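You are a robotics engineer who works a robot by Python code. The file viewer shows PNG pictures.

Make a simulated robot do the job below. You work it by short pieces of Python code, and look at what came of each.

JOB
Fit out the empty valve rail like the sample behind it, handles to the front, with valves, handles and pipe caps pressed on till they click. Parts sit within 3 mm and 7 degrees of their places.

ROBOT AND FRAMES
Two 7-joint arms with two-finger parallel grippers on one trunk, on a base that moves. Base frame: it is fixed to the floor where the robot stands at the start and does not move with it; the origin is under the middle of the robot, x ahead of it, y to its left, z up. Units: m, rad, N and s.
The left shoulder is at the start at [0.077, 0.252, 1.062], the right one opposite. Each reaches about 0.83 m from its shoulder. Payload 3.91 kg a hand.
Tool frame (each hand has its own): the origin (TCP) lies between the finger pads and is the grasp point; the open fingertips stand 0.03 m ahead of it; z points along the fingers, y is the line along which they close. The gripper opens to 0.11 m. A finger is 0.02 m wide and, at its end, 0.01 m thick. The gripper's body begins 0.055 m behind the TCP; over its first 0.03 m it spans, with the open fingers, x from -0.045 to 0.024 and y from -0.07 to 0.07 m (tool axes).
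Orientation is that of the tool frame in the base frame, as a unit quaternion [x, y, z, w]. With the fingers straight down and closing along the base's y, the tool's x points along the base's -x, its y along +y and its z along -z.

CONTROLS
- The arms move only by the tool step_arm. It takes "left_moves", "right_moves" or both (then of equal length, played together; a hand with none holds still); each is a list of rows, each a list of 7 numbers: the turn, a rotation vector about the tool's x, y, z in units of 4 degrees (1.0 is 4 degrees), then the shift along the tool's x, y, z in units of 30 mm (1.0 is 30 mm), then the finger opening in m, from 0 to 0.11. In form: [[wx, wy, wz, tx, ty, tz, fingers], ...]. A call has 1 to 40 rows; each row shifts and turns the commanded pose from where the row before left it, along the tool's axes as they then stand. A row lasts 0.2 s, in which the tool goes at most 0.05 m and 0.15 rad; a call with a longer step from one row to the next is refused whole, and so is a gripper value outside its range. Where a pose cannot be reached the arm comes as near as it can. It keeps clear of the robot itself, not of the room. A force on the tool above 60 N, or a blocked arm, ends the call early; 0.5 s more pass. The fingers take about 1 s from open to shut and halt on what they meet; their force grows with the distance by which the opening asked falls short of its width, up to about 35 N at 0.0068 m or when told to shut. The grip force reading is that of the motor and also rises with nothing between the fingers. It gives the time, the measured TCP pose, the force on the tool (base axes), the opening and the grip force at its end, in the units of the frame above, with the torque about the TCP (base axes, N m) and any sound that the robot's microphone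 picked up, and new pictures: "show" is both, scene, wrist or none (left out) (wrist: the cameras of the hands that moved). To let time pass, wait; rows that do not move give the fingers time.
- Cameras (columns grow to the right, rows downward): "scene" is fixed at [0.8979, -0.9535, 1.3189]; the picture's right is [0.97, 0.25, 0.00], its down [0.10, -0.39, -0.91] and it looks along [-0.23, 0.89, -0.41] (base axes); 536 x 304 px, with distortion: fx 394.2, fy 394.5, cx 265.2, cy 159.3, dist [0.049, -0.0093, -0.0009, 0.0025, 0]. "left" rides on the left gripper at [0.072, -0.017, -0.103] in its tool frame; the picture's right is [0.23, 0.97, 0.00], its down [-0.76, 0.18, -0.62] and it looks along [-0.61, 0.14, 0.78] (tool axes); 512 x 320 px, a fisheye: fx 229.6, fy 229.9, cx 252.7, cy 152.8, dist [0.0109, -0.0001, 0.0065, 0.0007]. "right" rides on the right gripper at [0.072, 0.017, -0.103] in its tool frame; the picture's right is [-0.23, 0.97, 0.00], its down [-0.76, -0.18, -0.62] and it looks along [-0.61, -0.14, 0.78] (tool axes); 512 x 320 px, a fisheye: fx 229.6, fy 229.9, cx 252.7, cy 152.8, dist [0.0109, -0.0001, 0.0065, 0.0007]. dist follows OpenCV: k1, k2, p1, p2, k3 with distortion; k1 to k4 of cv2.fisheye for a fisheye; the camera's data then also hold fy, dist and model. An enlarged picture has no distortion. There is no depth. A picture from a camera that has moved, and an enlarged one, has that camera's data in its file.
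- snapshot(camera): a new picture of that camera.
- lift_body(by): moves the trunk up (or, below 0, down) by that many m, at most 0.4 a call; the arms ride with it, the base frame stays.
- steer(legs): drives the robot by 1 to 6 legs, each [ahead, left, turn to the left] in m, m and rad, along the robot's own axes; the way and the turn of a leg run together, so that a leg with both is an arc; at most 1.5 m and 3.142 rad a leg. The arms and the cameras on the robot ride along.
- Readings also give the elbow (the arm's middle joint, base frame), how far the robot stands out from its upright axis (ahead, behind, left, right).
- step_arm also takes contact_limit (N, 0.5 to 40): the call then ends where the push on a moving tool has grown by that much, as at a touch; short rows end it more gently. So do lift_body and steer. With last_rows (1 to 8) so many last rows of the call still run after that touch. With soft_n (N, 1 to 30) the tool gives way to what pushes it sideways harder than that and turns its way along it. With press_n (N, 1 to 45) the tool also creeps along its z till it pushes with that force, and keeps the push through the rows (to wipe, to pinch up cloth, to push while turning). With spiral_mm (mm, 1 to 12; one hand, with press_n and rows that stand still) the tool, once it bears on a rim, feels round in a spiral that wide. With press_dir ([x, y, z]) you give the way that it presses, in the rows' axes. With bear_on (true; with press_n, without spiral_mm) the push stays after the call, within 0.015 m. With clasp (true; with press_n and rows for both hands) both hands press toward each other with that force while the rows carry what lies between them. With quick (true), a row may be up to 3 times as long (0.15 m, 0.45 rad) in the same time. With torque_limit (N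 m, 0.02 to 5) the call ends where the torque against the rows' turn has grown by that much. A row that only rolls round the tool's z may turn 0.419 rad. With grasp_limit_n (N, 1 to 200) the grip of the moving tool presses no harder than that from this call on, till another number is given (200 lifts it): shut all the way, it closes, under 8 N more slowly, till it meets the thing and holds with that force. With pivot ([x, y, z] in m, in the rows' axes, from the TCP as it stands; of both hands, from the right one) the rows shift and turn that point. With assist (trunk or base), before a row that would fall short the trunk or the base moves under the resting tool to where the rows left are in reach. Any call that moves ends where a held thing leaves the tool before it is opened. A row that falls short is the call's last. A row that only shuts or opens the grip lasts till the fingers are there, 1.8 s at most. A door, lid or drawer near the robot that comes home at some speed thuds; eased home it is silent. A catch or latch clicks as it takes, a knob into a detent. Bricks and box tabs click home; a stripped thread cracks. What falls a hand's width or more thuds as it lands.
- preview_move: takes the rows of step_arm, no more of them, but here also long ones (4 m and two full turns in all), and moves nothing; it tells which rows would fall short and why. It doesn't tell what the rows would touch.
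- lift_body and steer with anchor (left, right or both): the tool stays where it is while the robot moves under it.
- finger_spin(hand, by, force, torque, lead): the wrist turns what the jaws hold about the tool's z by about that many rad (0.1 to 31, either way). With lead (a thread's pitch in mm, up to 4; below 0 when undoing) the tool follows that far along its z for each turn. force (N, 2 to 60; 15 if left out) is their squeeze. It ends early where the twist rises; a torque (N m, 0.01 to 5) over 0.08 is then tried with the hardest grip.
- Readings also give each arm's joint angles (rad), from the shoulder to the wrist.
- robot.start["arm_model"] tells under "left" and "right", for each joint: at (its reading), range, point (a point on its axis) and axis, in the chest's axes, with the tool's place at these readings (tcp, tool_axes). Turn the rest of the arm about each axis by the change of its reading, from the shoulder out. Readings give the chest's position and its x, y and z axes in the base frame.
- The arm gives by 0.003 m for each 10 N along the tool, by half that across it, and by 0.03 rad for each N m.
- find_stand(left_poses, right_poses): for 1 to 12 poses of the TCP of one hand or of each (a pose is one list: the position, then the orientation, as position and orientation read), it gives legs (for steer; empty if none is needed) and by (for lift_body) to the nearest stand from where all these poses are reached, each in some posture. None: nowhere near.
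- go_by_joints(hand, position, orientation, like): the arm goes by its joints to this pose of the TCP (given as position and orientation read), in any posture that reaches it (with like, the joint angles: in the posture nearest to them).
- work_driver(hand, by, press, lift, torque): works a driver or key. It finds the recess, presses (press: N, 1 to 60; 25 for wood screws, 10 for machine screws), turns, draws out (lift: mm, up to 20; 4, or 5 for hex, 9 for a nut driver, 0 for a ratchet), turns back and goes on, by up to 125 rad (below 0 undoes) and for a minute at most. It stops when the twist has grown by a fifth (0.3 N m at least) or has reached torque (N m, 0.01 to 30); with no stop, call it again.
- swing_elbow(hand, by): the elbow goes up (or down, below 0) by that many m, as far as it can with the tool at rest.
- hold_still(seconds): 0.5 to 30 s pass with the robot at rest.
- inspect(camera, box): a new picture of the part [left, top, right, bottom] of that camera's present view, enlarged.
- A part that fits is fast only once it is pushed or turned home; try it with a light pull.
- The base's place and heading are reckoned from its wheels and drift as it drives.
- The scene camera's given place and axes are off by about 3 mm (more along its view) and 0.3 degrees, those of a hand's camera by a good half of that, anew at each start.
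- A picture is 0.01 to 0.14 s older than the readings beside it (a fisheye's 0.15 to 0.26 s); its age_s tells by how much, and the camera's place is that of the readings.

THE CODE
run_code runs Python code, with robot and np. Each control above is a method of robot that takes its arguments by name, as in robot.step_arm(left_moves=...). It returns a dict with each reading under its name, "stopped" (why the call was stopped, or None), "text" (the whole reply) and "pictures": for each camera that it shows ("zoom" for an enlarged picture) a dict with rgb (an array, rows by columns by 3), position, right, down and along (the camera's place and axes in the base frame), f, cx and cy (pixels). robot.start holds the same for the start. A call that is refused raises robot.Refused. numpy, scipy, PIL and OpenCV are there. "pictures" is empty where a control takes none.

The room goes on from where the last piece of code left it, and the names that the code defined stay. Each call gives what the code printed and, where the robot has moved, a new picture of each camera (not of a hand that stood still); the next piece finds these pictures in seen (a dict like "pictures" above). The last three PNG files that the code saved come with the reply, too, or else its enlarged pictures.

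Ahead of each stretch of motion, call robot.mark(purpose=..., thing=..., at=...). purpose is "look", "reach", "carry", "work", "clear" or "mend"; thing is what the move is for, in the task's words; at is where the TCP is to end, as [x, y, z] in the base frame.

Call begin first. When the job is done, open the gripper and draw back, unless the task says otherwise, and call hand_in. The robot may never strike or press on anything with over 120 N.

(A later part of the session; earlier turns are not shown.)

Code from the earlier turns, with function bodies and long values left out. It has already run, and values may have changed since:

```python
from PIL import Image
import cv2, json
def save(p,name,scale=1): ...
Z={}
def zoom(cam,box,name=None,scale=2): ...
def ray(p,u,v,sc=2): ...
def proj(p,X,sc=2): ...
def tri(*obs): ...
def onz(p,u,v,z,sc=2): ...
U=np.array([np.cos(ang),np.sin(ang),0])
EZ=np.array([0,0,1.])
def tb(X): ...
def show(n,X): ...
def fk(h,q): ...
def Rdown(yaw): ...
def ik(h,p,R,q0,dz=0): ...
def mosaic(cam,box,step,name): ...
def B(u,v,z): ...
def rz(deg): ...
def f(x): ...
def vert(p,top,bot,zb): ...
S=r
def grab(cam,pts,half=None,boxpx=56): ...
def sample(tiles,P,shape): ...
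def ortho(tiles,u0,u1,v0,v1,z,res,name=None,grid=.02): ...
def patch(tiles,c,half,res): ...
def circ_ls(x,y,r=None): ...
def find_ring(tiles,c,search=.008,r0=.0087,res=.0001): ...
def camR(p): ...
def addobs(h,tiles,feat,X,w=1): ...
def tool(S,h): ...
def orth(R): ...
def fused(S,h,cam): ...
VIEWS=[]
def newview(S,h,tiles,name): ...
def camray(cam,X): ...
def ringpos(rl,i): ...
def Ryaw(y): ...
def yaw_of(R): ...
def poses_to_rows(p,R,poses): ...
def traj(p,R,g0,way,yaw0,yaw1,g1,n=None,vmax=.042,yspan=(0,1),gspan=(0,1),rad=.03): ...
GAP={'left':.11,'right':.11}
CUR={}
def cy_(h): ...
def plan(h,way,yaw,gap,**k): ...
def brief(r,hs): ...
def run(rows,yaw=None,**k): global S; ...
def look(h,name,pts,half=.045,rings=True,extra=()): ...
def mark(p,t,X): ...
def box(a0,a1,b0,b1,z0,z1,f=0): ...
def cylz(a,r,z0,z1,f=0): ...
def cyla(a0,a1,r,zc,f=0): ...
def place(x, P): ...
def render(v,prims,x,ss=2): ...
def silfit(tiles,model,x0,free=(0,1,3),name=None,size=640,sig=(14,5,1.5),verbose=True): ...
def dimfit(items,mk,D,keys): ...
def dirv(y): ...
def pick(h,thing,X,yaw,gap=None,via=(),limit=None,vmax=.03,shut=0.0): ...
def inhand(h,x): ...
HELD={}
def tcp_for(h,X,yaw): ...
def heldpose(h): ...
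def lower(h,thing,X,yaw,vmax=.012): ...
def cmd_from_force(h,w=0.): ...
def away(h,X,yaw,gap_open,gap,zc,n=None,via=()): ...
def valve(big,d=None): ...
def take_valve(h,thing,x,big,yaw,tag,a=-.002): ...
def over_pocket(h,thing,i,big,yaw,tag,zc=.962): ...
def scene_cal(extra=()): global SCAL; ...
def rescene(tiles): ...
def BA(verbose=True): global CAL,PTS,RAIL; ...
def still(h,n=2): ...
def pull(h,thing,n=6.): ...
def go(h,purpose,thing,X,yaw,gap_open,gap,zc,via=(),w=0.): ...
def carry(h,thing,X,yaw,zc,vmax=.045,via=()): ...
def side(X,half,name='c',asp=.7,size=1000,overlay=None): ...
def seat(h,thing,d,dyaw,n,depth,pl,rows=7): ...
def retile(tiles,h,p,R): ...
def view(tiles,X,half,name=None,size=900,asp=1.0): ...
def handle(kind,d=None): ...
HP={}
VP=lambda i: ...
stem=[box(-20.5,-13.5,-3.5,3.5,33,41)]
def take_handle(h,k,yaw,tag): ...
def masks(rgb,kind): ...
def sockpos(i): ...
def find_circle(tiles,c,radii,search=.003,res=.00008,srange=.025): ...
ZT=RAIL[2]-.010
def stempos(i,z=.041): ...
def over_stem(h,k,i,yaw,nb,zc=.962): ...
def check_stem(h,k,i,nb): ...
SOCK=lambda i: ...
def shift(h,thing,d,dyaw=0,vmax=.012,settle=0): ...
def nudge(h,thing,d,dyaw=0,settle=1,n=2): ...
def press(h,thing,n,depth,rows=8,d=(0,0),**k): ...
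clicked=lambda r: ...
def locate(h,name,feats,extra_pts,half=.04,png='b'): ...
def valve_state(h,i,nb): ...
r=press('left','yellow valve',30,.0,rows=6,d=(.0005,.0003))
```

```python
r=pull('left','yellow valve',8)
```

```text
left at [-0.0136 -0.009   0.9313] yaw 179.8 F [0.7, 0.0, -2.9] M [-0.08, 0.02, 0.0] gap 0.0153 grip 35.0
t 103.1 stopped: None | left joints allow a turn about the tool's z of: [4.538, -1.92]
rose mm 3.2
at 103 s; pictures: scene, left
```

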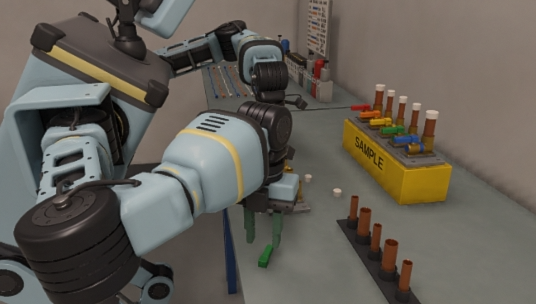

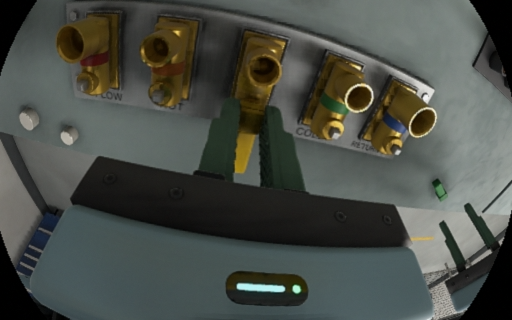

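```python
p,R=CUR['left']; mark('mend','yellow valve',p+EZ*.006)
dzs=[.006,.012,.010,.004,-.004,-.010,-.008,-.004]
r=run({'left':[[0,0,0,0,0,-d/.03,0] for d in dzs]+still('left',2)})
locate('left','H',[(sockpos(j),SOCK(j)) for j in (0,1,3,4)],[ringpos(RAIL,2)+EZ*.025],.055,png=None)
hp=heldpose('left'); dz=hp[2]-stempos(2,.033)[2]; print('handle rel',(hp[:3]-tb(stempos(2,.033)))*1000)
c=sockpos(2)+EZ*dz; tt=retile(grab('left',[c],.02),'left',*CUR['left']); X,s,q,ov=find_circle(tt,c,SOCK(2)); e=tb(X)-tb(c); print(e*1000,s,q)
Image.fromarray(ov).save('a.png')
```

```text
left at [-0.0128 -0.0084  0.937 ] yaw 179.8 F [-0.5, -0.7, -3.8] M [-0.03, 0.06, 0.0] gap 0.0153 grip 35.3
t 105.2 stopped: None | left joints allow a turn about the tool's z of: [4.538, -1.92]
[-0.37 -0.06] s0.999 q0.91 | [-0.45 -0.27] s1.002 q0.93 | [-0.58 -0.37] s1.004 q0.97 | [-0.63 -0.61] s1.001 q0.99
H corr [ 0.44  0.24 -0.23] cost 1.7 TCP [-0.0131 -0.0086  0.9367] yaw 179.85 tilt [-0.17 -0.12]
handle rel [-0.2121  0.1996  9.0556]
[0.2892 0.5295 0.    ] 1.0016100684495248 0.9226819750044141
at 105 s; pictures: scene, left, a.png
```

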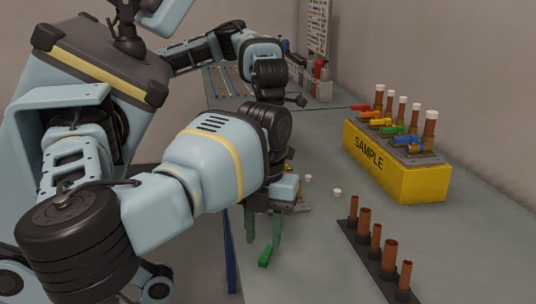

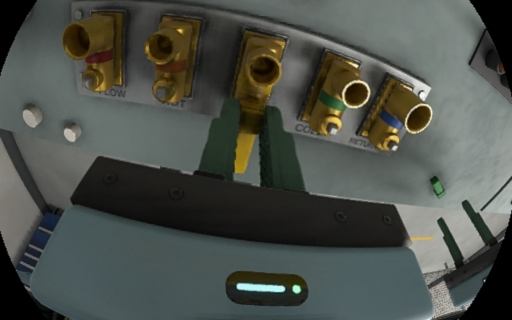

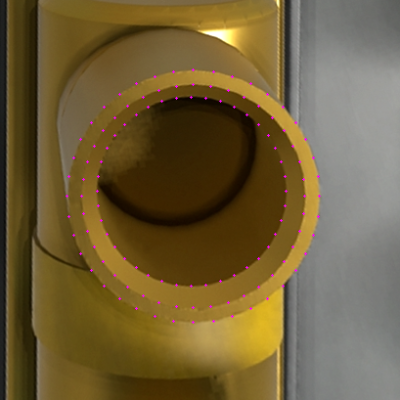

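```python
r=press('left','yellow valve',20,.009,rows=7)
if clicked(r) and 'pop' not in r['text']: pull('left','yellow valve',7)
```

```text
left at [-0.0137 -0.0093  0.9275] yaw 179.9 F [-2.2, 2.0, 19.3] M [0.01, 0.14, -0.04] gap 0.0153 grip 34.8
t 106.8 stopped: None | left joints allow a turn about the tool's z of: [4.538, -1.92]
sank mm [-0.9 -0.9 -9.5]
at 107 s; pictures: scene, left
```

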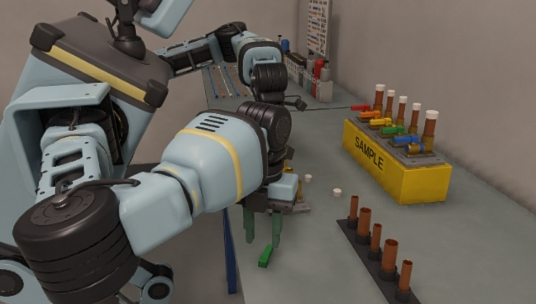

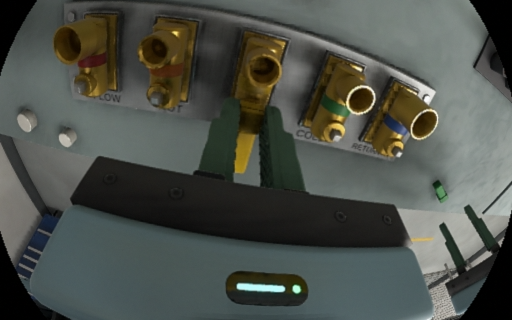

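```python
h='left'; p,R=CUR[h]; F=S['left_contact_force'][2]
T=ringpos(RAIL,2)-.002*U+EZ*.0405; mark('mend','yellow valve',T)
up=F/2000
rows=[[0,0,0,0,0,-up/2/.03,0]]*2+[[0,0,0,0,0,0,.044]]; GAP[h]=.044
p0=B(-.0134,-.0089,.9278); CUR[h]=(p0,R)
rows+=plan(h,[np.r_[T[:2],.92],T],180+RAIL[3],.044,vmax=.02)+[[0,0,0,0,0,0,0]]
r=run({h:rows})
```

```text
left at [-0.0002 -0.009   0.9007] yaw 179.3 F [-0.6, -0.5, -0.1] M [0.04, -0.07, 0.07] gap 0.0232 grip 35.0
t 108.9 stopped: None | left joints allow a turn about the tool's z of: [4.363, -1.571] / heard: snap
at 109 s; pictures: scene, left
```

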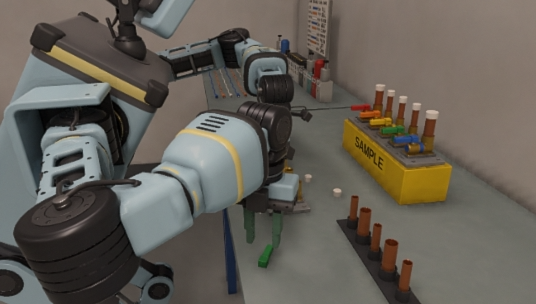

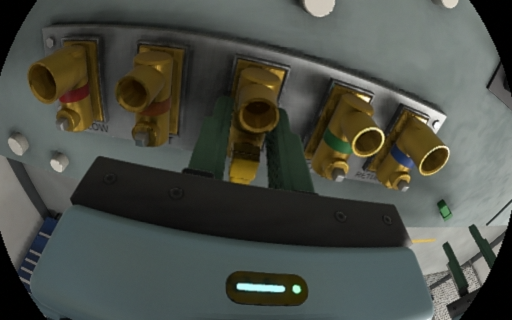

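```python
r=press('left','yellow valve',18,.0,rows=5)
r=pull('left','yellow valve',8)
look('left','Lq5',[ringpos(RAIL,2)+EZ*.03-.015*U],.055,rings=False)
v=view('Lq5',ringpos(RAIL,2)+EZ*.03-.012*U,.05,None,800); im=np.clip(v['rgb']*1.3,0,255).astype(np.uint8)
Image.fromarray(im).save('a.png')
```

```text
left at [-0.0002 -0.009   0.9007] yaw 179.3 F [0.5, -0.3, 17.1] M [0.02, 0.15, 0.04] gap 0.0231 grip 34.8
t 110.1 stopped: None | left joints allow a turn about the tool's z of: [4.363, -1.571]
sank mm [0. 0. 0.]
left at [-0.0002 -0.009   0.9007] yaw 179.4 F [1.9, -4.0, -8.7] M [-0.03, -0.06, 0.05] gap 0.0231 grip 35.0
t 111.2 stopped: None | left joints allow a turn about the tool's z of: [4.363, -1.571]
rose mm 0.0
Lq5 rings [] TCP [ 0.     -0.0097  0.8999] yaw 179.38 tilt [-0.05 -0.12]
at 111 s; pictures: scene, a.png
```

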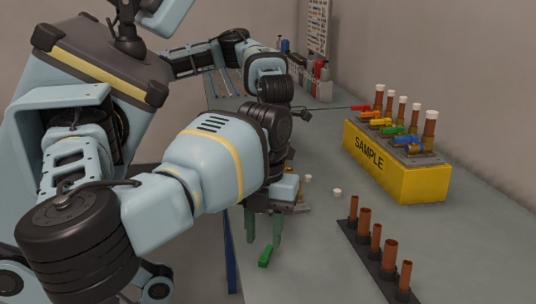

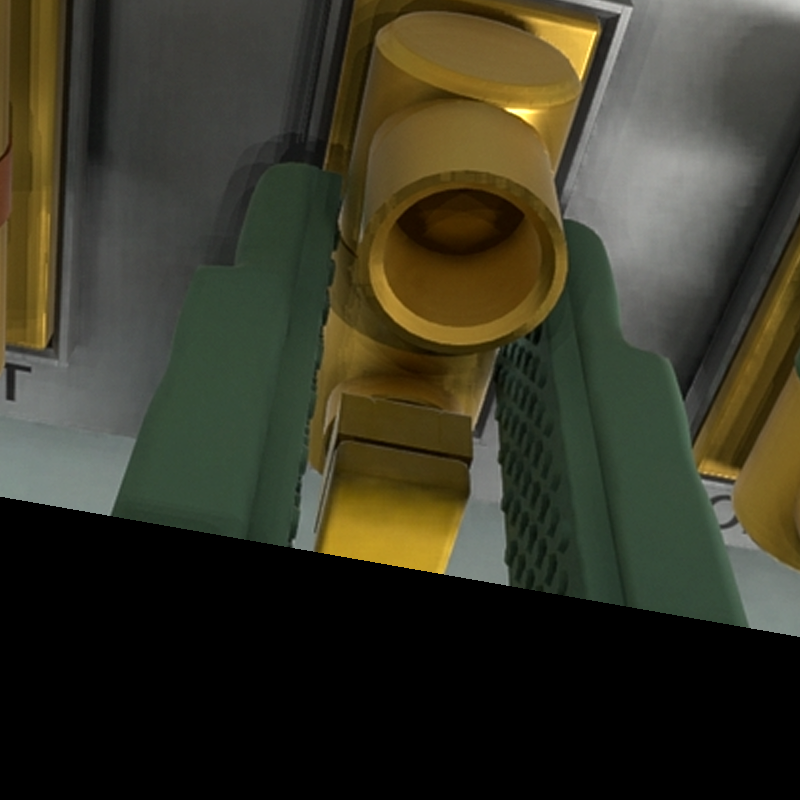

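```python
y=HP['red']
go('left','reach','red handle',B(y[0],y[1],.928),y[3]+180,.044,.036,.965)
look('left','Lh',[B(y[0],y[1],.86)-.02*dirv(y[3])],rings=False); HP['red']=silfit('Lh',handle('red'),[y[0],y[1],ZT,y[3]],name='c')
g=HP['green']; look('right','Rh',[B(g[0],g[1],.86)-.02*dirv(g[3])],rings=False); HP['green']=silfit('Rh',handle('green'),[g[0],g[1],ZT,g[3]],name='b')
def take_handle(h,k,yaw,tag,limit=15):
    x=HP[k]; pick(h,k+' handle',B(x[0],x[1],ZT+.033),yaw,.032,limit=limit)
    look(h,tag,[B(x[0],x[1],.86)-.02*dirv(x[3])],.04,rings=False)
    x1=silfit(tag,handle(k),[x[0],x[1],ZT,x[3]],name='a',size=800); x2=silfit(tag,handle(k),x1,free=(0,1,2,3))
    HELD[h]=inhand(h,x1); print('in hand',HELD[h][0]*1000,np.degrees(np.arcsin(HELD[h][1][1,0])),'z free',inhand(h,x2)[0]*1000); return x1,x2
x1,x2=take_handle('right','green',HP['green'][3],'Rhg')
```

```text
left at [-0.0975  0.4675  0.9302] yaw 88.1 F [-0.3, 1.3, -0.1] M [-0.03, 0.03, 0.0] gap 0.0362 grip 0.1
t 115.8 stopped: None | left joints allow a turn about the tool's z of: [1.92, -3.84]
Lh rings [] TCP [-0.0976  0.4671  0.9302] yaw 88.13 tilt [-0.11  0.12]
fit c [-97.3  469.46 849.42] [-91.83] res 2020
Rh rings [] TCP [-0.0943 -0.3413  0.9288] yaw -116.80 tilt [-0.27  0.25]
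fit b [ -95.36 -341.26  849.42] [-117.54] res 2084
right at [-0.0943 -0.342   0.8813] yaw -117.7 F [0.1, -0.2, 0.1] M [0.05, -0.04, 0.0] gap 0.0157 grip 12.4
t 117.7 stopped: None | right joints allow a turn about the tool's z of: [3.142, -2.618]
Rhg rings [] TCP [-0.0945 -0.3418  0.882 ] yaw -117.65 tilt [ 0.16 -0.26]
fit a [ -95.11 -341.57  849.42] [-118.1] res 9312
fit None [ -95.56 -342.05  847.8 ] [-117.98] res 5790
in hand [-0.0455 -0.8053 32.5379] -0.4409358005348559 z free [-0.6814 -0.9825 34.1559]
at 118 s; pictures: scene, right, left, c.png, b.png, a.png
```

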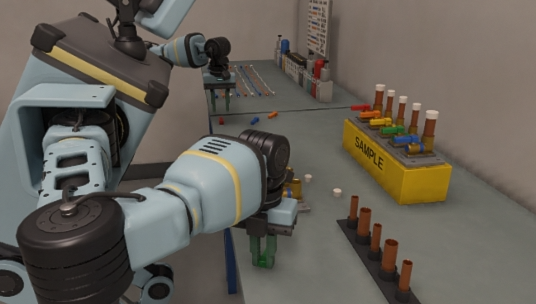

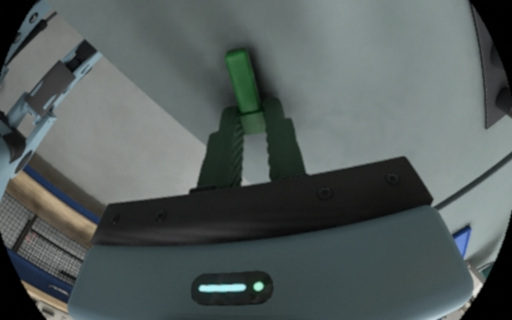

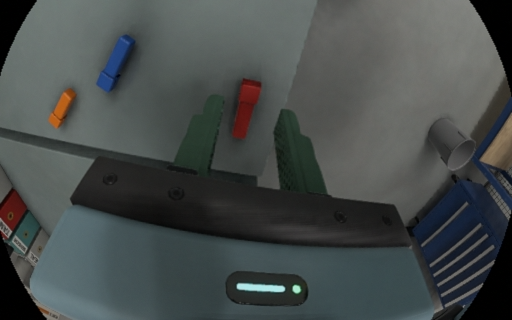

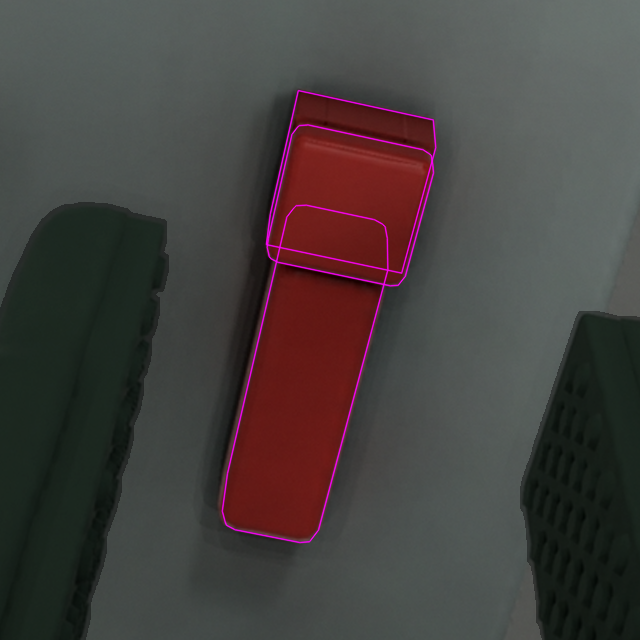

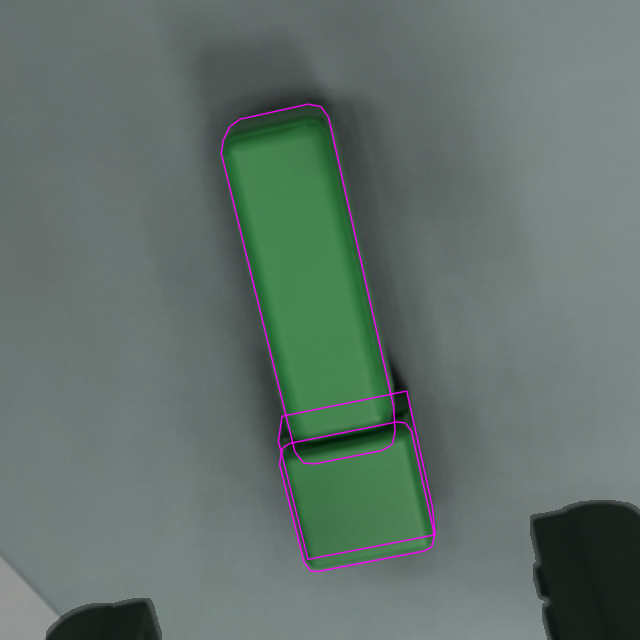

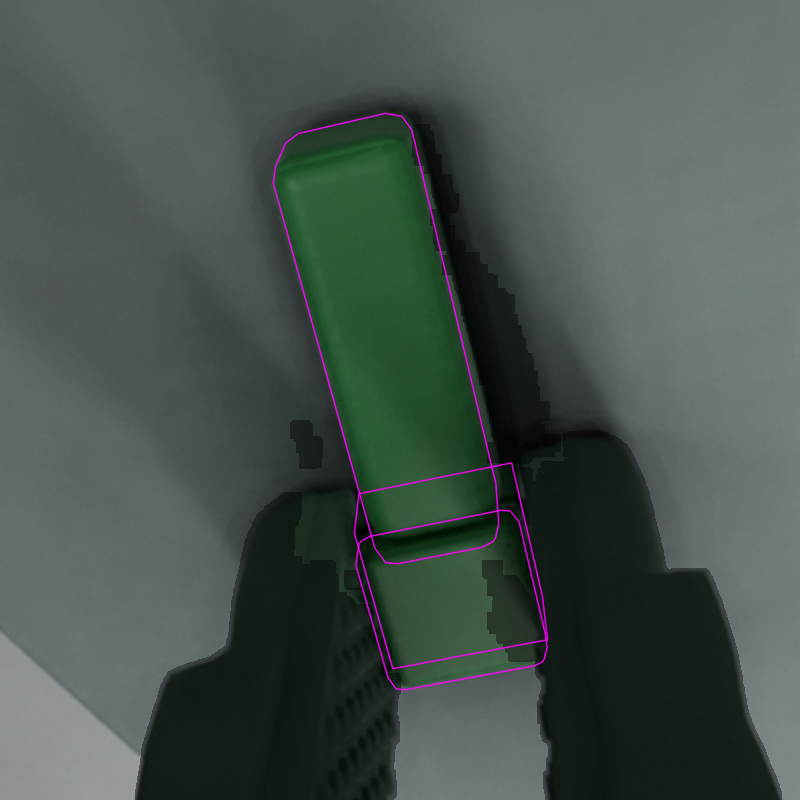

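```python
HELD['right']=(np.array([-.0003,-.0001,.0332]),np.diag([-1.,1,-1]))
rel,dy=over_stem('right','green',3,RAIL[3],[2,4,1])
```

```text
right at [-0.0153 -0.0733  0.9402] yaw -0.6 F [0.3, -0.3, -0.5] M [0.01, 0.02, 0.01] gap 0.0156 grip 11.4
t 122.6 stopped: None | right joints allow a turn about the tool's z of: [4.712, -1.222]
[0.41 0.43] s1.004 q0.88 | [ 0.31 -0.42] s1.004 q0.90 | [0.42 0.6 ] s1.005 q0.86
H corr [ 0.21 -0.12 -0.73] cost 1.7 TCP [-0.0158 -0.0731  0.9399] yaw -0.57 tilt [-0.09  0.29]
handle minus stem top mm [-0.4993  0.9859  6.3121] yaw -0.047800690496330844
at 123 s; pictures: scene, right, b.png, a.png
```

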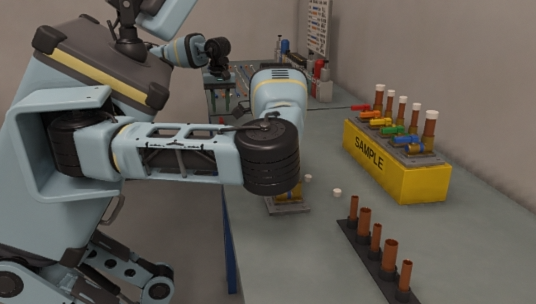

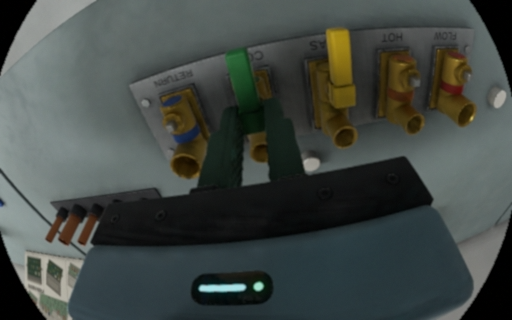

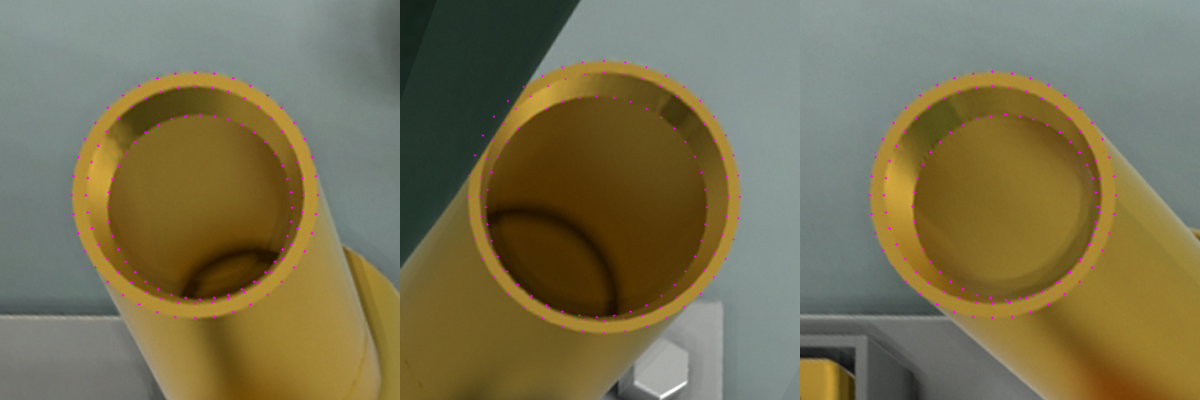

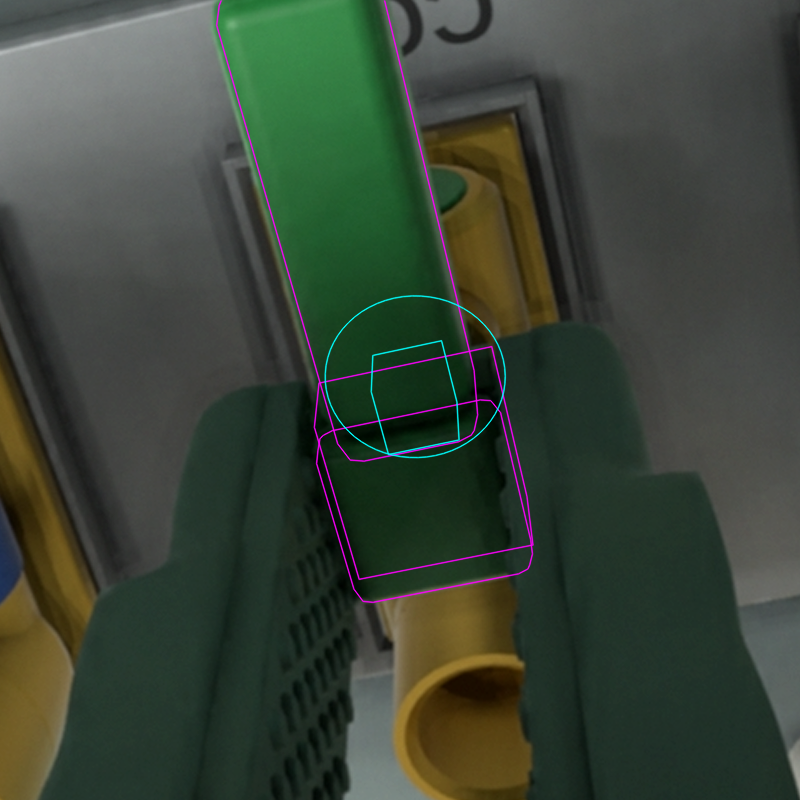

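```python
nudge('right','green handle',[.0005,-.0007,-.0048],0,settle=0)
r=press('right','green handle',7,.0095,rows=6)
```

```text
right at [-0.0149 -0.0745  0.9357] yaw -0.6 F [1.4, 0.2, -0.4] M [-0.01, 0.0, 0.02] gap 0.0156 grip 12.2
t 123.5 stopped: None | right joints allow a turn about the tool's z of: [4.712, -1.222]
right at [-0.0144 -0.076   0.925 ] yaw -0.7 F [0.4, 0.2, 6.8] M [-0.03, -0.03, -0.03] gap 0.0156 grip 12.7
t 125.0 stopped: None | right joints allow a turn about the tool's z of: [4.712, -1.222] / heard: snap
sank mm [  0.5  -1.5 -10.7]
at 125 s; pictures: scene, right
```

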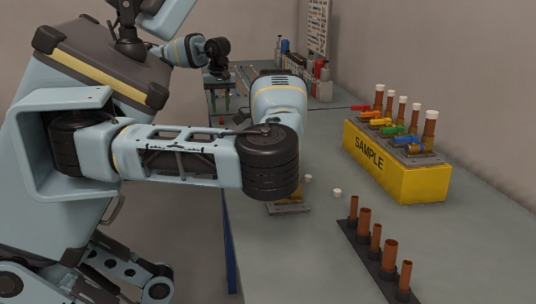

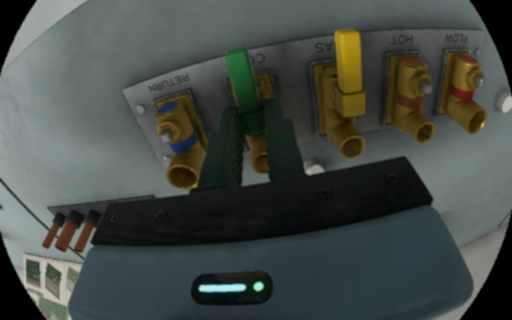

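```python
r=pull('right','green handle',5.5)
```

```text
right at [-0.0148 -0.0741  0.9276] yaw -0.6 F [-0.8, -1.3, 0.4] M [0.0, -0.03, 0.04] gap 0.0156 grip 12.2
t 126.2 stopped: None | right joints allow a turn about the tool's z of: [4.712, -1.222] / heard: pop, pop
rose mm 2.6
at 126 s; pictures: scene, right
```

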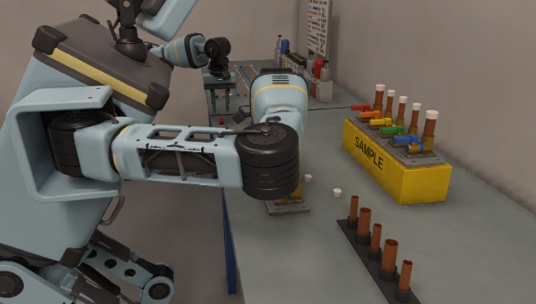

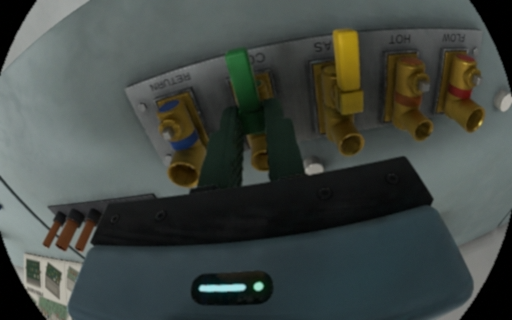

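```python
p,R=CUR['right']; mark('mend','green handle',p+EZ*.009)
r=run({'right':[[0,0,0,0,0,-.0045/.03,0]]*2+still('right',2)})
rel,dy=check_stem('right','green',3,[2,4,1])
c=sockpos(3); tt=retile(grab('right',[c],.02),'right',*CUR['right']); X,s,q,ov=find_circle(tt,c,SOCK(3)); print('own socket',(tb(X)-tb(c))*1000,s,q); Image.fromarray(ov).save('b.png')
```

```text
right at [-0.0148 -0.0738  0.9381] yaw -0.6 F [0.4, 0.2, 0.1] M [-0.01, -0.02, 0.02] gap 0.0156 grip 12.8
t 127.1 stopped: None | right joints allow a turn about the tool's z of: [4.712, -1.222]
[0.89 1.09] s1.010 q0.88 | [ 0.88 -0.4 ] s1.008 q0.89 | [0.84 1.52] s1.009 q0.85
H corr [ 0.19 -0.52 -1.33] cost 3.6 TCP [-0.0151 -0.074   0.9373] yaw -0.63 tilt [-0.03  0.27]
handle minus stem top mm [0.2767 0.0127 3.7004] yaw -0.11205879567805255
own socket [-0.0985 -0.0281  0.    ] 0.987749683132337 0.6649803442427838
at 127 s; pictures: scene, right, a.png, b.png
```

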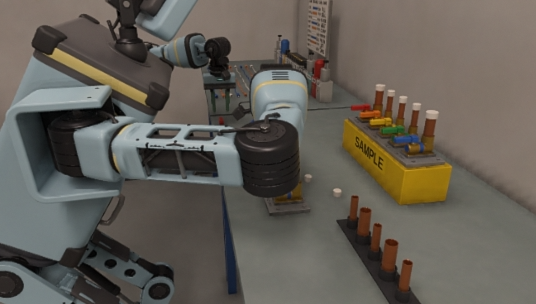

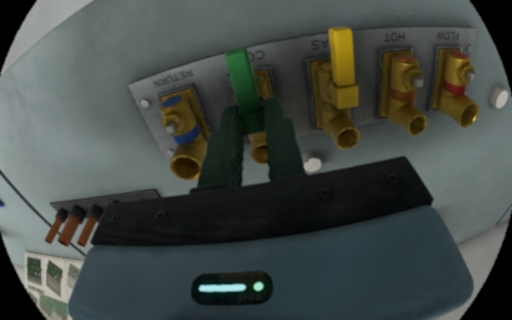

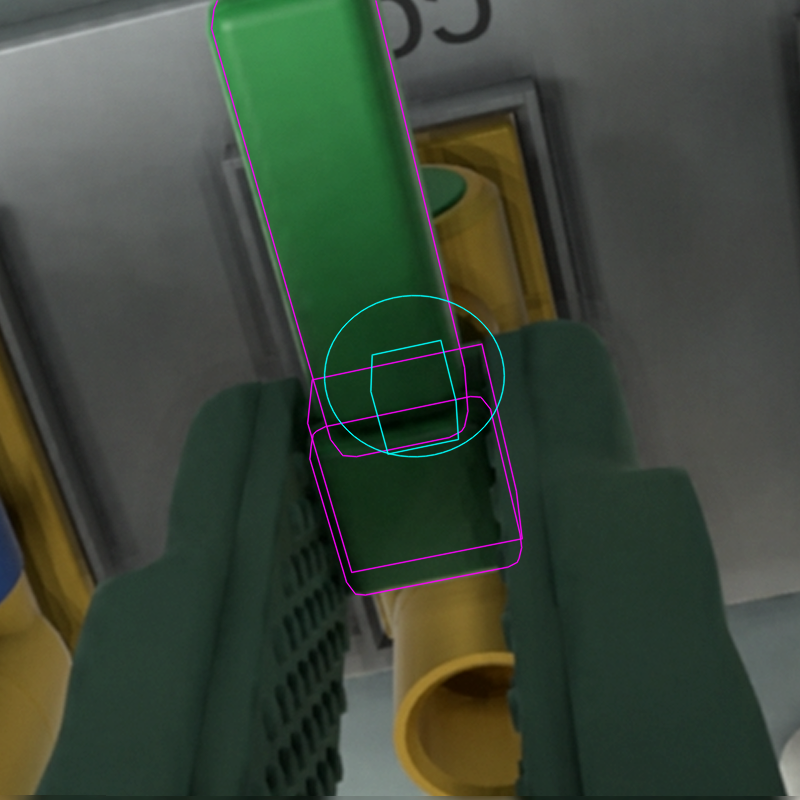

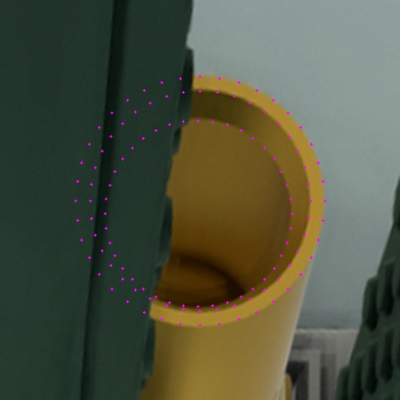

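```python
r=press('right','green handle',8,.0115,rows=7,d=(-.0002,.0002))
```

```text
right at [-0.0149 -0.0734  0.9257] yaw -0.7 F [-0.4, -1.9, 8.3] M [-0.08, 0.0, -0.02] gap 0.0156 grip 12.5
t 128.7 stopped: None | right joints allow a turn about the tool's z of: [4.712, -1.222] / heard: snap
sank mm [ -0.1   0.4 -12.4]
at 129 s; pictures: scene, right
```

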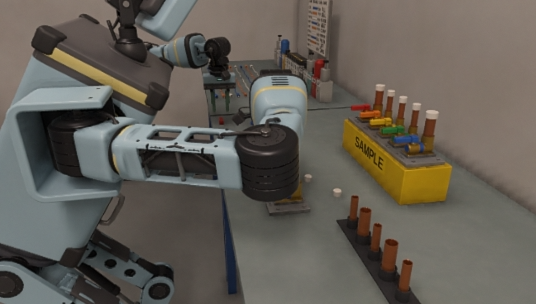

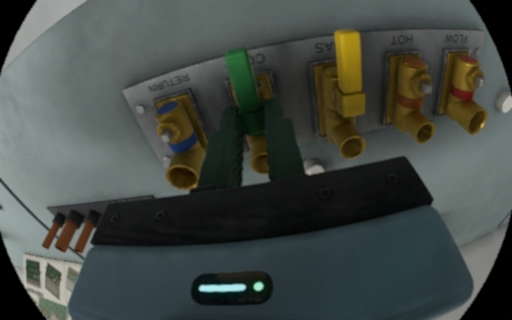

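```python
mark('work','green handle',CUR['right'][0])
for d in (.003,.0012,.001):
    r=run({'right':[[0,0,0,0,0,-d/.03,0]]+still('right',2)})
    if 'pop' in r['text'] or r['right_contact_force'][2]<-1.5: break
```

```text
right at [-0.0148 -0.0734  0.9257] yaw -0.7 F [0.2, -0.3, 3.9] M [0.02, -0.05, 0.0] gap 0.0156 grip 12.0
t 129.4 stopped: None | right joints allow a turn about the tool's z of: [4.712, -1.222]
right at [-0.0151 -0.0733  0.9257] yaw -0.7 F [2.7, -0.1, -0.9] M [0.0, -0.05, 0.0] gap 0.0156 grip 12.3
t 130.1 stopped: None | right joints allow a turn about the tool's z of: [4.712, -1.222]
right at [-0.015  -0.0733  0.9258] yaw -0.6 F [0.5, -0.3, -2.9] M [0.0, -0.02, 0.0] gap 0.0156 grip 12.2
t 130.8 stopped: None | right joints allow a turn about the tool's z of: [4.712, -1.222]
at 131 s; pictures: scene
```

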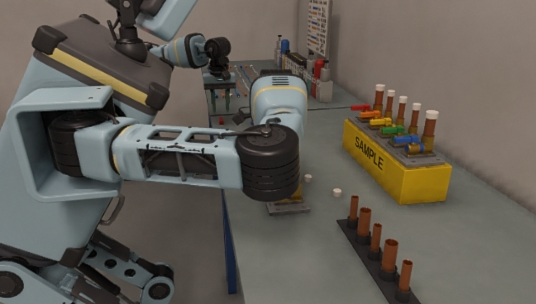

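```python
def regrip_valve(h,thing,i,yaw,a):
    cmd_from_force(h); p,R=CUR[h]
    T=ringpos(RAIL,i)+a*U+EZ*.0405; mark('mend',thing,T); GAP[h]=.044
    rows=[[0,0,0,0,0,0,.044]]+plan(h,[np.r_[T[:2],.92],T],yaw,.044,vmax=.02)+still(h,1)
    r=run({h:rows}); r=run({h:[[0,0,0,0,0,0,0]]},grasp_limit_n=200); return r
r=regrip_valve('right','green valve',3,RAIL[3],-.002)
r=press('right','green valve',18,.0,rows=5)
```

```text
right at [ 0.     -0.0753  0.9003] yaw -0.7 F [-0.6, 0.1, 0.4] M [-0.02, 0.03, 0.04] gap 0.0435 grip 0.0
t 132.1 stopped: None | right joints allow a turn about the tool's z of: [4.712, -1.222]
right at [-0.0002 -0.074   0.8993] yaw -0.6 F [-0.8, 1.9, 0.0] M [-0.03, -0.05, -0.02] gap 0.0231 grip 35.4
t 132.9 stopped: None | right joints allow a turn about the tool's z of: [4.712, -1.222] / heard: snap
right at [-0.0002 -0.074   0.8993] yaw -0.6 F [-1.3, 0.4, 16.6] M [-0.11, 0.01, 0.04] gap 0.0231 grip 35.1
t 134.1 stopped: None | right joints allow a turn about the tool's z of: [4.712, -1.222]
sank mm [0. 0. 0.]
at 134 s; pictures: scene, right
```

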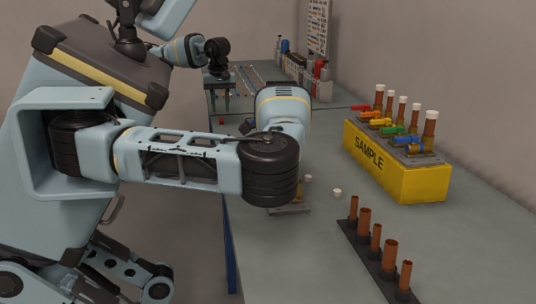

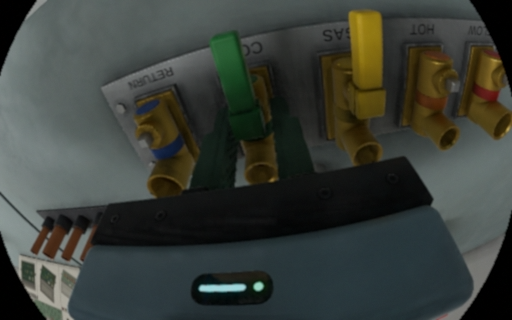

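```python
r=pull('right','green valve',6)
# pipe tops from the right hand's earlier pictures and the scene mosaic
Z['M0c']=rescene(Z['M0']); Z['R0c']=retile(Z['R0'],'right',VIEWS[1]['pf'],VIEWS[1]['Rf'])
PBIG=[0,1,0,1,0]; PR=lambda b:.011 if b else .0075
PIPE=lambda b:[(PR(b),0),(PR(b)-.001,0)]
PT=[]; ims=[]
for j in range(5):
    c=B(.1125-.0005*j,-.257-.0525*j,ZT+.0735)
    X,s,q,ov=find_circle('M0c',c,PIPE(PBIG[j]),search=.006); print(j,tb(X),s,q); PT.append(X); ims.append(cv2.resize(ov,(240,240)))
Image.fromarray(np.hstack(ims)).save('a.png')
```

```text
right at [-0.0002 -0.0739  0.8993] yaw -0.6 F [-2.1, 0.8, -8.9] M [0.06, -0.12, -0.02] gap 0.0231 grip 34.6
t 135.2 stopped: None | right joints allow a turn about the tool's z of: [4.712, -1.222]
rose mm 0.0
0 [ 0.1105 -0.2592  0.9229] 0.9821838178980684 0.8740187237483964
1 [ 0.1101 -0.3111  0.9229] 0.9866585139913036 0.867568228868743
2 [ 0.1095 -0.3634  0.9229] 0.9866402462241862 0.9181221354074733
3 [ 0.1091 -0.4153  0.9229] 0.9916606363921606 0.9202696303378634
4 [ 0.1087 -0.4672  0.9229] 0.9945182658770492 0.9552484846448184
at 135 s; pictures: scene, a.png
```

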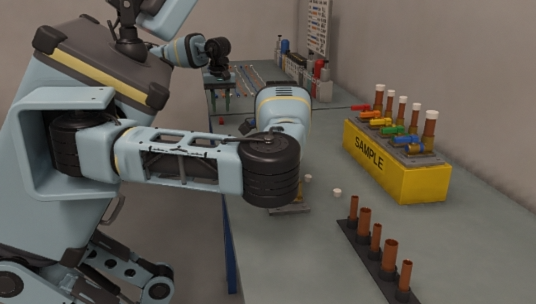

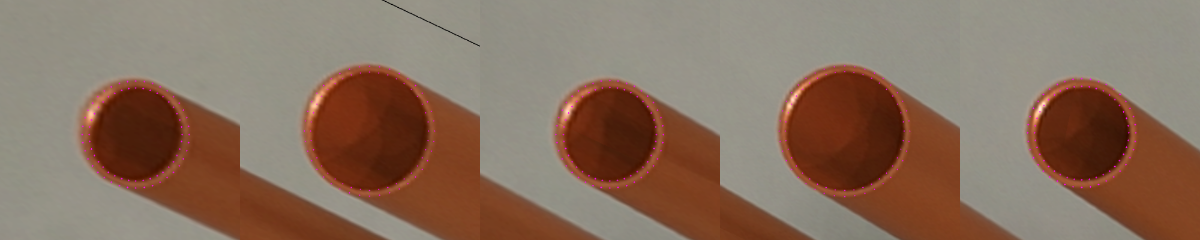

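```python
go('right','reach','pipe for FLOW',np.r_[PT[3][:2],.975],-20,.044,.040,.978)
y=HP['red']; look('left','Lh',[B(y[0],y[1],.86)-.02*dirv(y[3])],rings=False); HP['red']=silfit('Lh',handle('red'),y)
x1,x2=take_handle('left','red',HP['red'][3]+180,'Lhg')
```

```text
right at [ 0.1097 -0.4145  0.9735] yaw -19.8 F [-0.2, 0.1, 1.2] M [-0.01, -0.01, 0.0] gap 0.0403 grip 0.1
t 139.0 stopped: None | right joints allow a turn about the tool's z of: [5.411, -0.524]
Lh rings [] TCP [-0.0976  0.4669  0.9304] yaw 88.28 tilt [-0.08  0.08]
fit None [-97.49 469.59 849.42] [-91.8] res 2073
left at [-0.0959  0.469   0.8811] yaw 88.4 F [-0.5, -0.9, 0.1] M [0.0, -0.01, -0.05] gap 0.0154 grip 13.9
t 141.1 stopped: None | left joints allow a turn about the tool's z of: [1.92, -3.84]
Lhg rings [] TCP [-0.0968  0.469   0.8812] yaw 88.39 tilt [-0.12  0.03]
fit a [-96.58 468.75 849.42] [-91.62] res 1861
fit None [-96.92 469.83 847.27] [-91.64] res 762
in hand [ 0.2451 -0.2936 31.8179] 0.006907423137692822 z free [-0.8272  0.0748 33.9697]
at 141 s; pictures: scene, right, left, a.png
```

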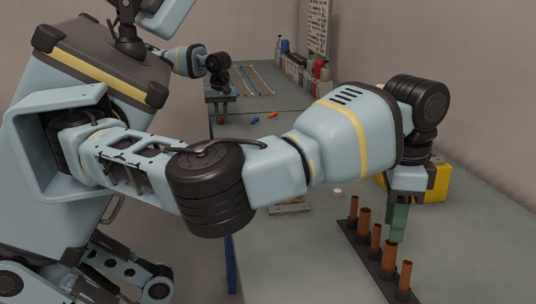

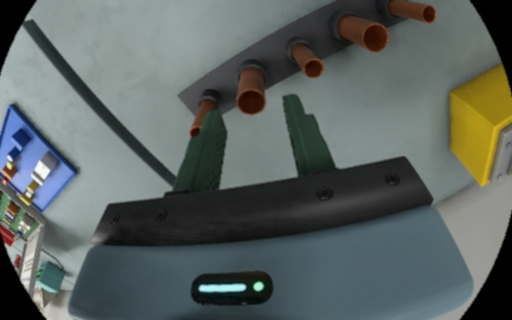

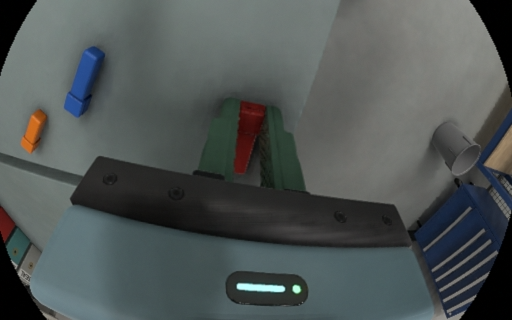

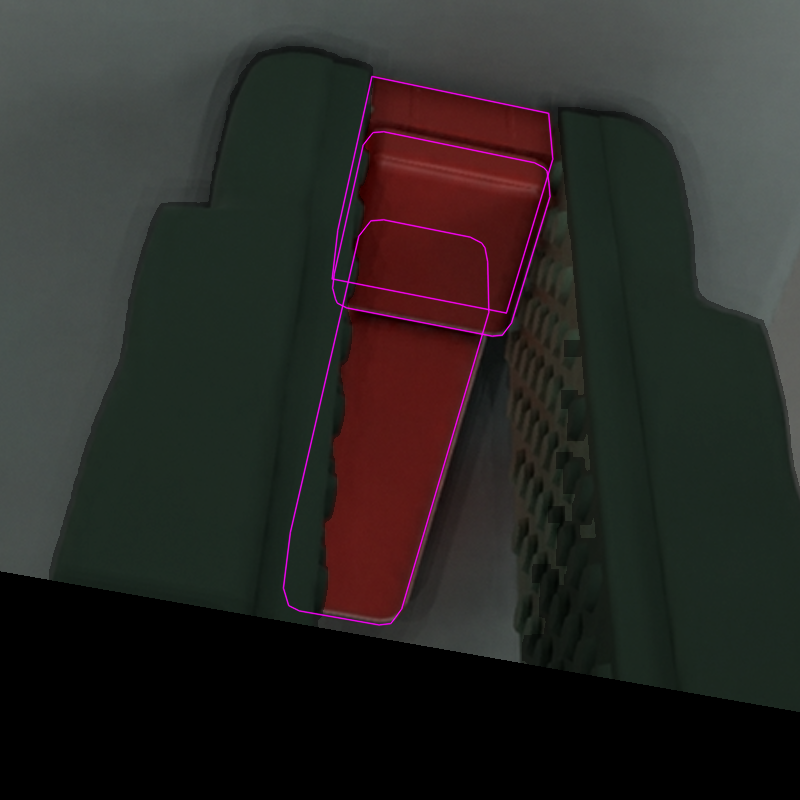

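```python
HELD['left']=(np.array([-.00015,0,.0326]),np.diag([1.,-1,-1]))
rel,dy=over_stem('left','red',0,180+RAIL[3],[0,1,2])
_=side(stempos(0)+EZ*.005,.045,overlay=[(handle('red')['on'],heldpose('left')),(stem,VP(0))])
```

```text
left at [-0.0152  0.1197  0.94  ] yaw 179.2 F [-0.3, -0.4, -0.9] M [0.02, -0.02, 0.03] gap 0.0154 grip 13.4
t 145.0 stopped: None | left joints allow a turn about the tool's z of: [4.363, -1.571]
[-0.55 -1.42] s1.005 q0.92 | [-0.69 -1.96] s1.010 q0.95 | [-0.81 -2.24] s1.009 q0.98
H corr [ 0.33  1.29 -0.9 ] cost 4.9 TCP [-0.0144  0.1209  0.9389] yaw 179.34 tilt [-0.04  0.02]
handle minus stem top mm [-1.2537 -0.119   5.8512] yaw -0.13558732141976293
at 145 s; pictures: scene, left, b.png, a.png, c.png
```

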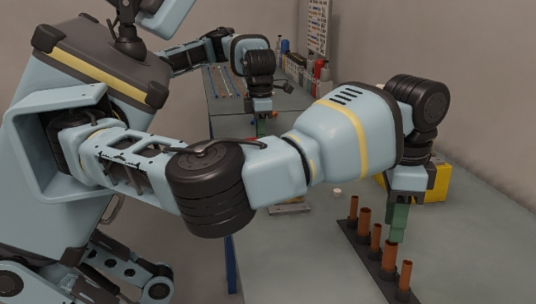

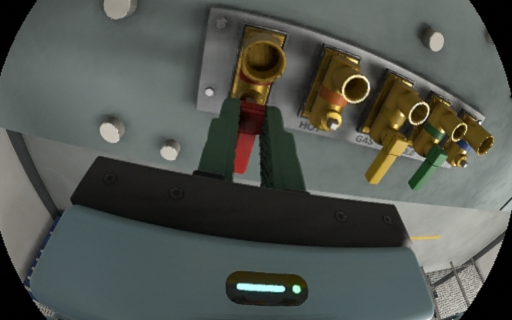

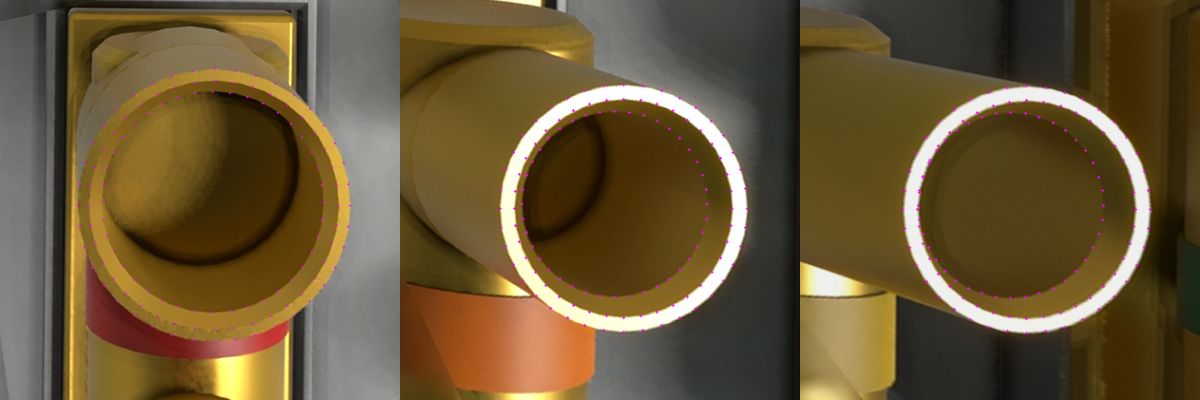

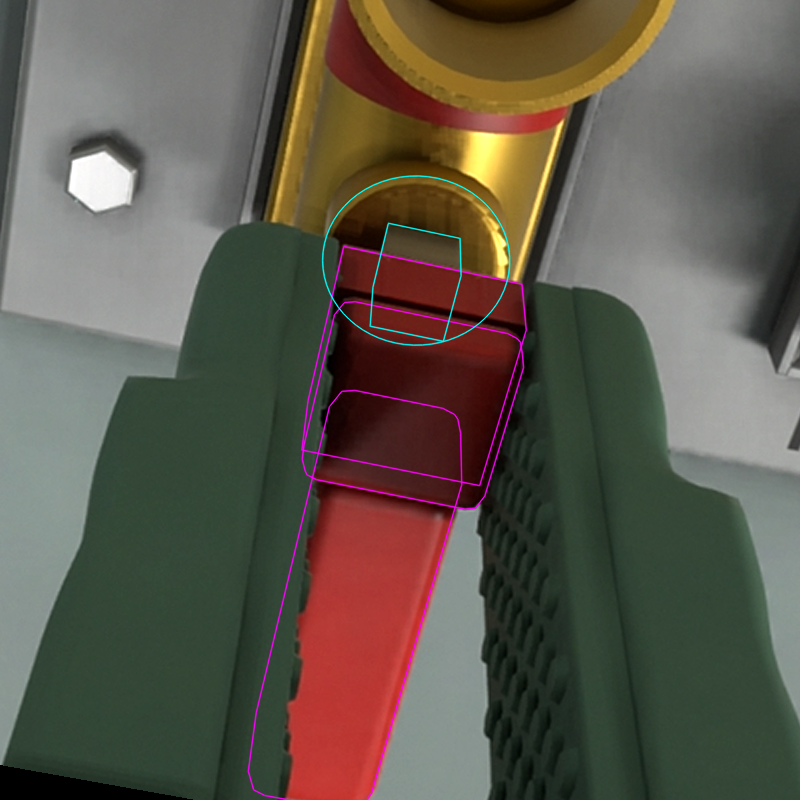

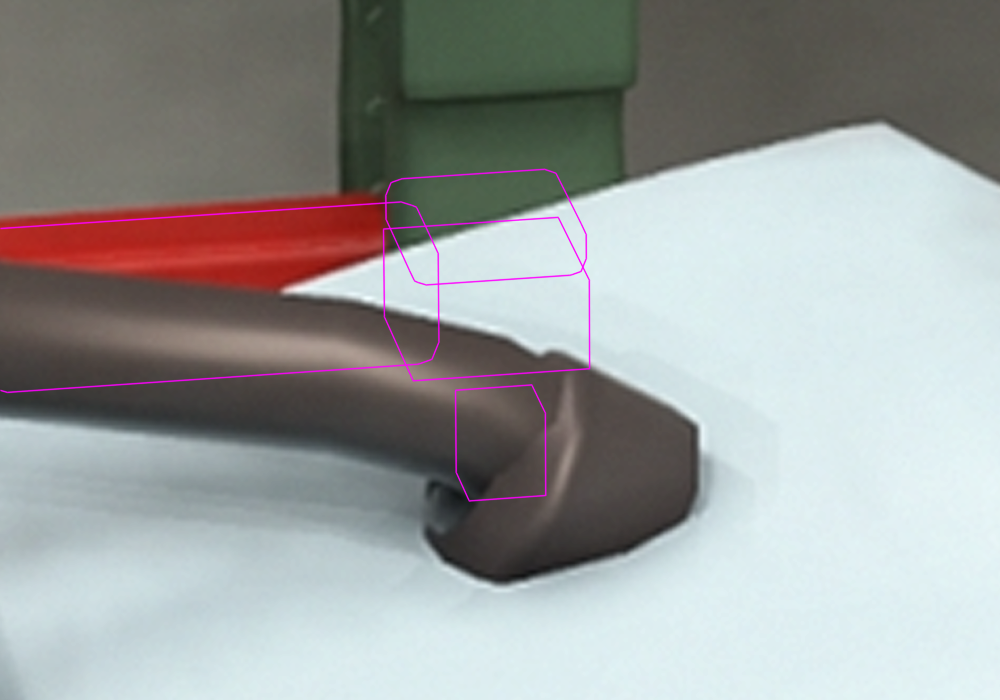

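```python
def put_handle(h,k,d,dy,depth=.0095):
    nudge(h,k+' handle',d,dy,settle=0)
    r=press(h,k+' handle',7.5,depth,rows=6)
    if clicked(r) and 'pop' not in r['text']: r=pull(h,k+' handle',1.9)
    return r
r=put_handle('left','red',[.0009,.0001,-.005],.1)
```

```text
left at [-0.014  0.121  0.935] yaw 179.2 F [0.0, -0.1, 0.6] M [-0.02, 0.01, -0.01] gap 0.0154 grip 14.3
t 145.7 stopped: None | left joints allow a turn about the tool's z of: [4.363, -1.571]
left at [-0.0136  0.121   0.926 ] yaw 179.2 F [0.6, 1.3, 8.3] M [0.03, 0.01, -0.01] gap 0.0154 grip 13.4
t 147.1 stopped: None | left joints allow a turn about the tool's z of: [4.363, -1.571] / heard: snap
sank mm [ 0.4  0.  -9. ]
left at [-0.0136  0.121   0.926 ] yaw 179.2 F [3.8, 1.0, -2.9] M [0.0, -0.07, 0.01] gap 0.0154 grip 13.8
t 148.2 stopped: None | left joints allow a turn about the tool's z of: [4.363, -1.571]
rose mm 0.0
at 148 s; pictures: scene, left
```

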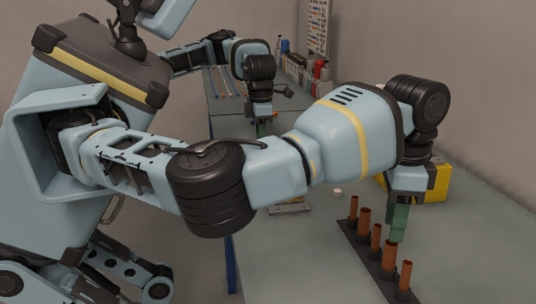

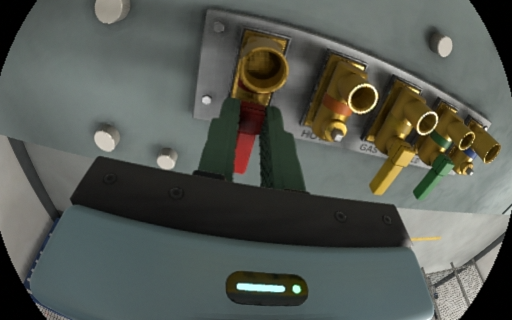

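```python
sc=rescene([robot.start['pictures']['scene']])[0]
print('box on next bench',tb(onz(sc,320,102,ZT,1)),tb(onz(sc,332,101,ZT,1)))
y=HP['blue']
r=go('left','reach','blue handle',B(y[0],y[1],.928),y[3]+180,.036,.036,.962)
look('left','Lh',[B(y[0],y[1],.86)-.02*dirv(y[3])],rings=False); HP['blue']=silfit('Lh',handle('blue'),[y[0],y[1],ZT,y[3]],name='c')
```

```text
box on next bench [0.3473 0.6759 0.8494] [0.4031 0.6802 0.8494]
left at [0.0339 0.4733 0.9294] yaw -120.1 F [0.7, 0.1, -0.2] M [-0.01, 0.05, 0.0] gap 0.0357 grip 0.0
t 152.0 stopped: None | left joints allow a turn about the tool's z of: [4.538, -1.396]
Lh rings [] TCP [0.0338 0.4738 0.9293] yaw -120.21 tilt [-0.17  0.06]
fit c [ 34.75 475.33 849.42] [59.75] res 1270
at 152 s; pictures: scene, left, c.png
```

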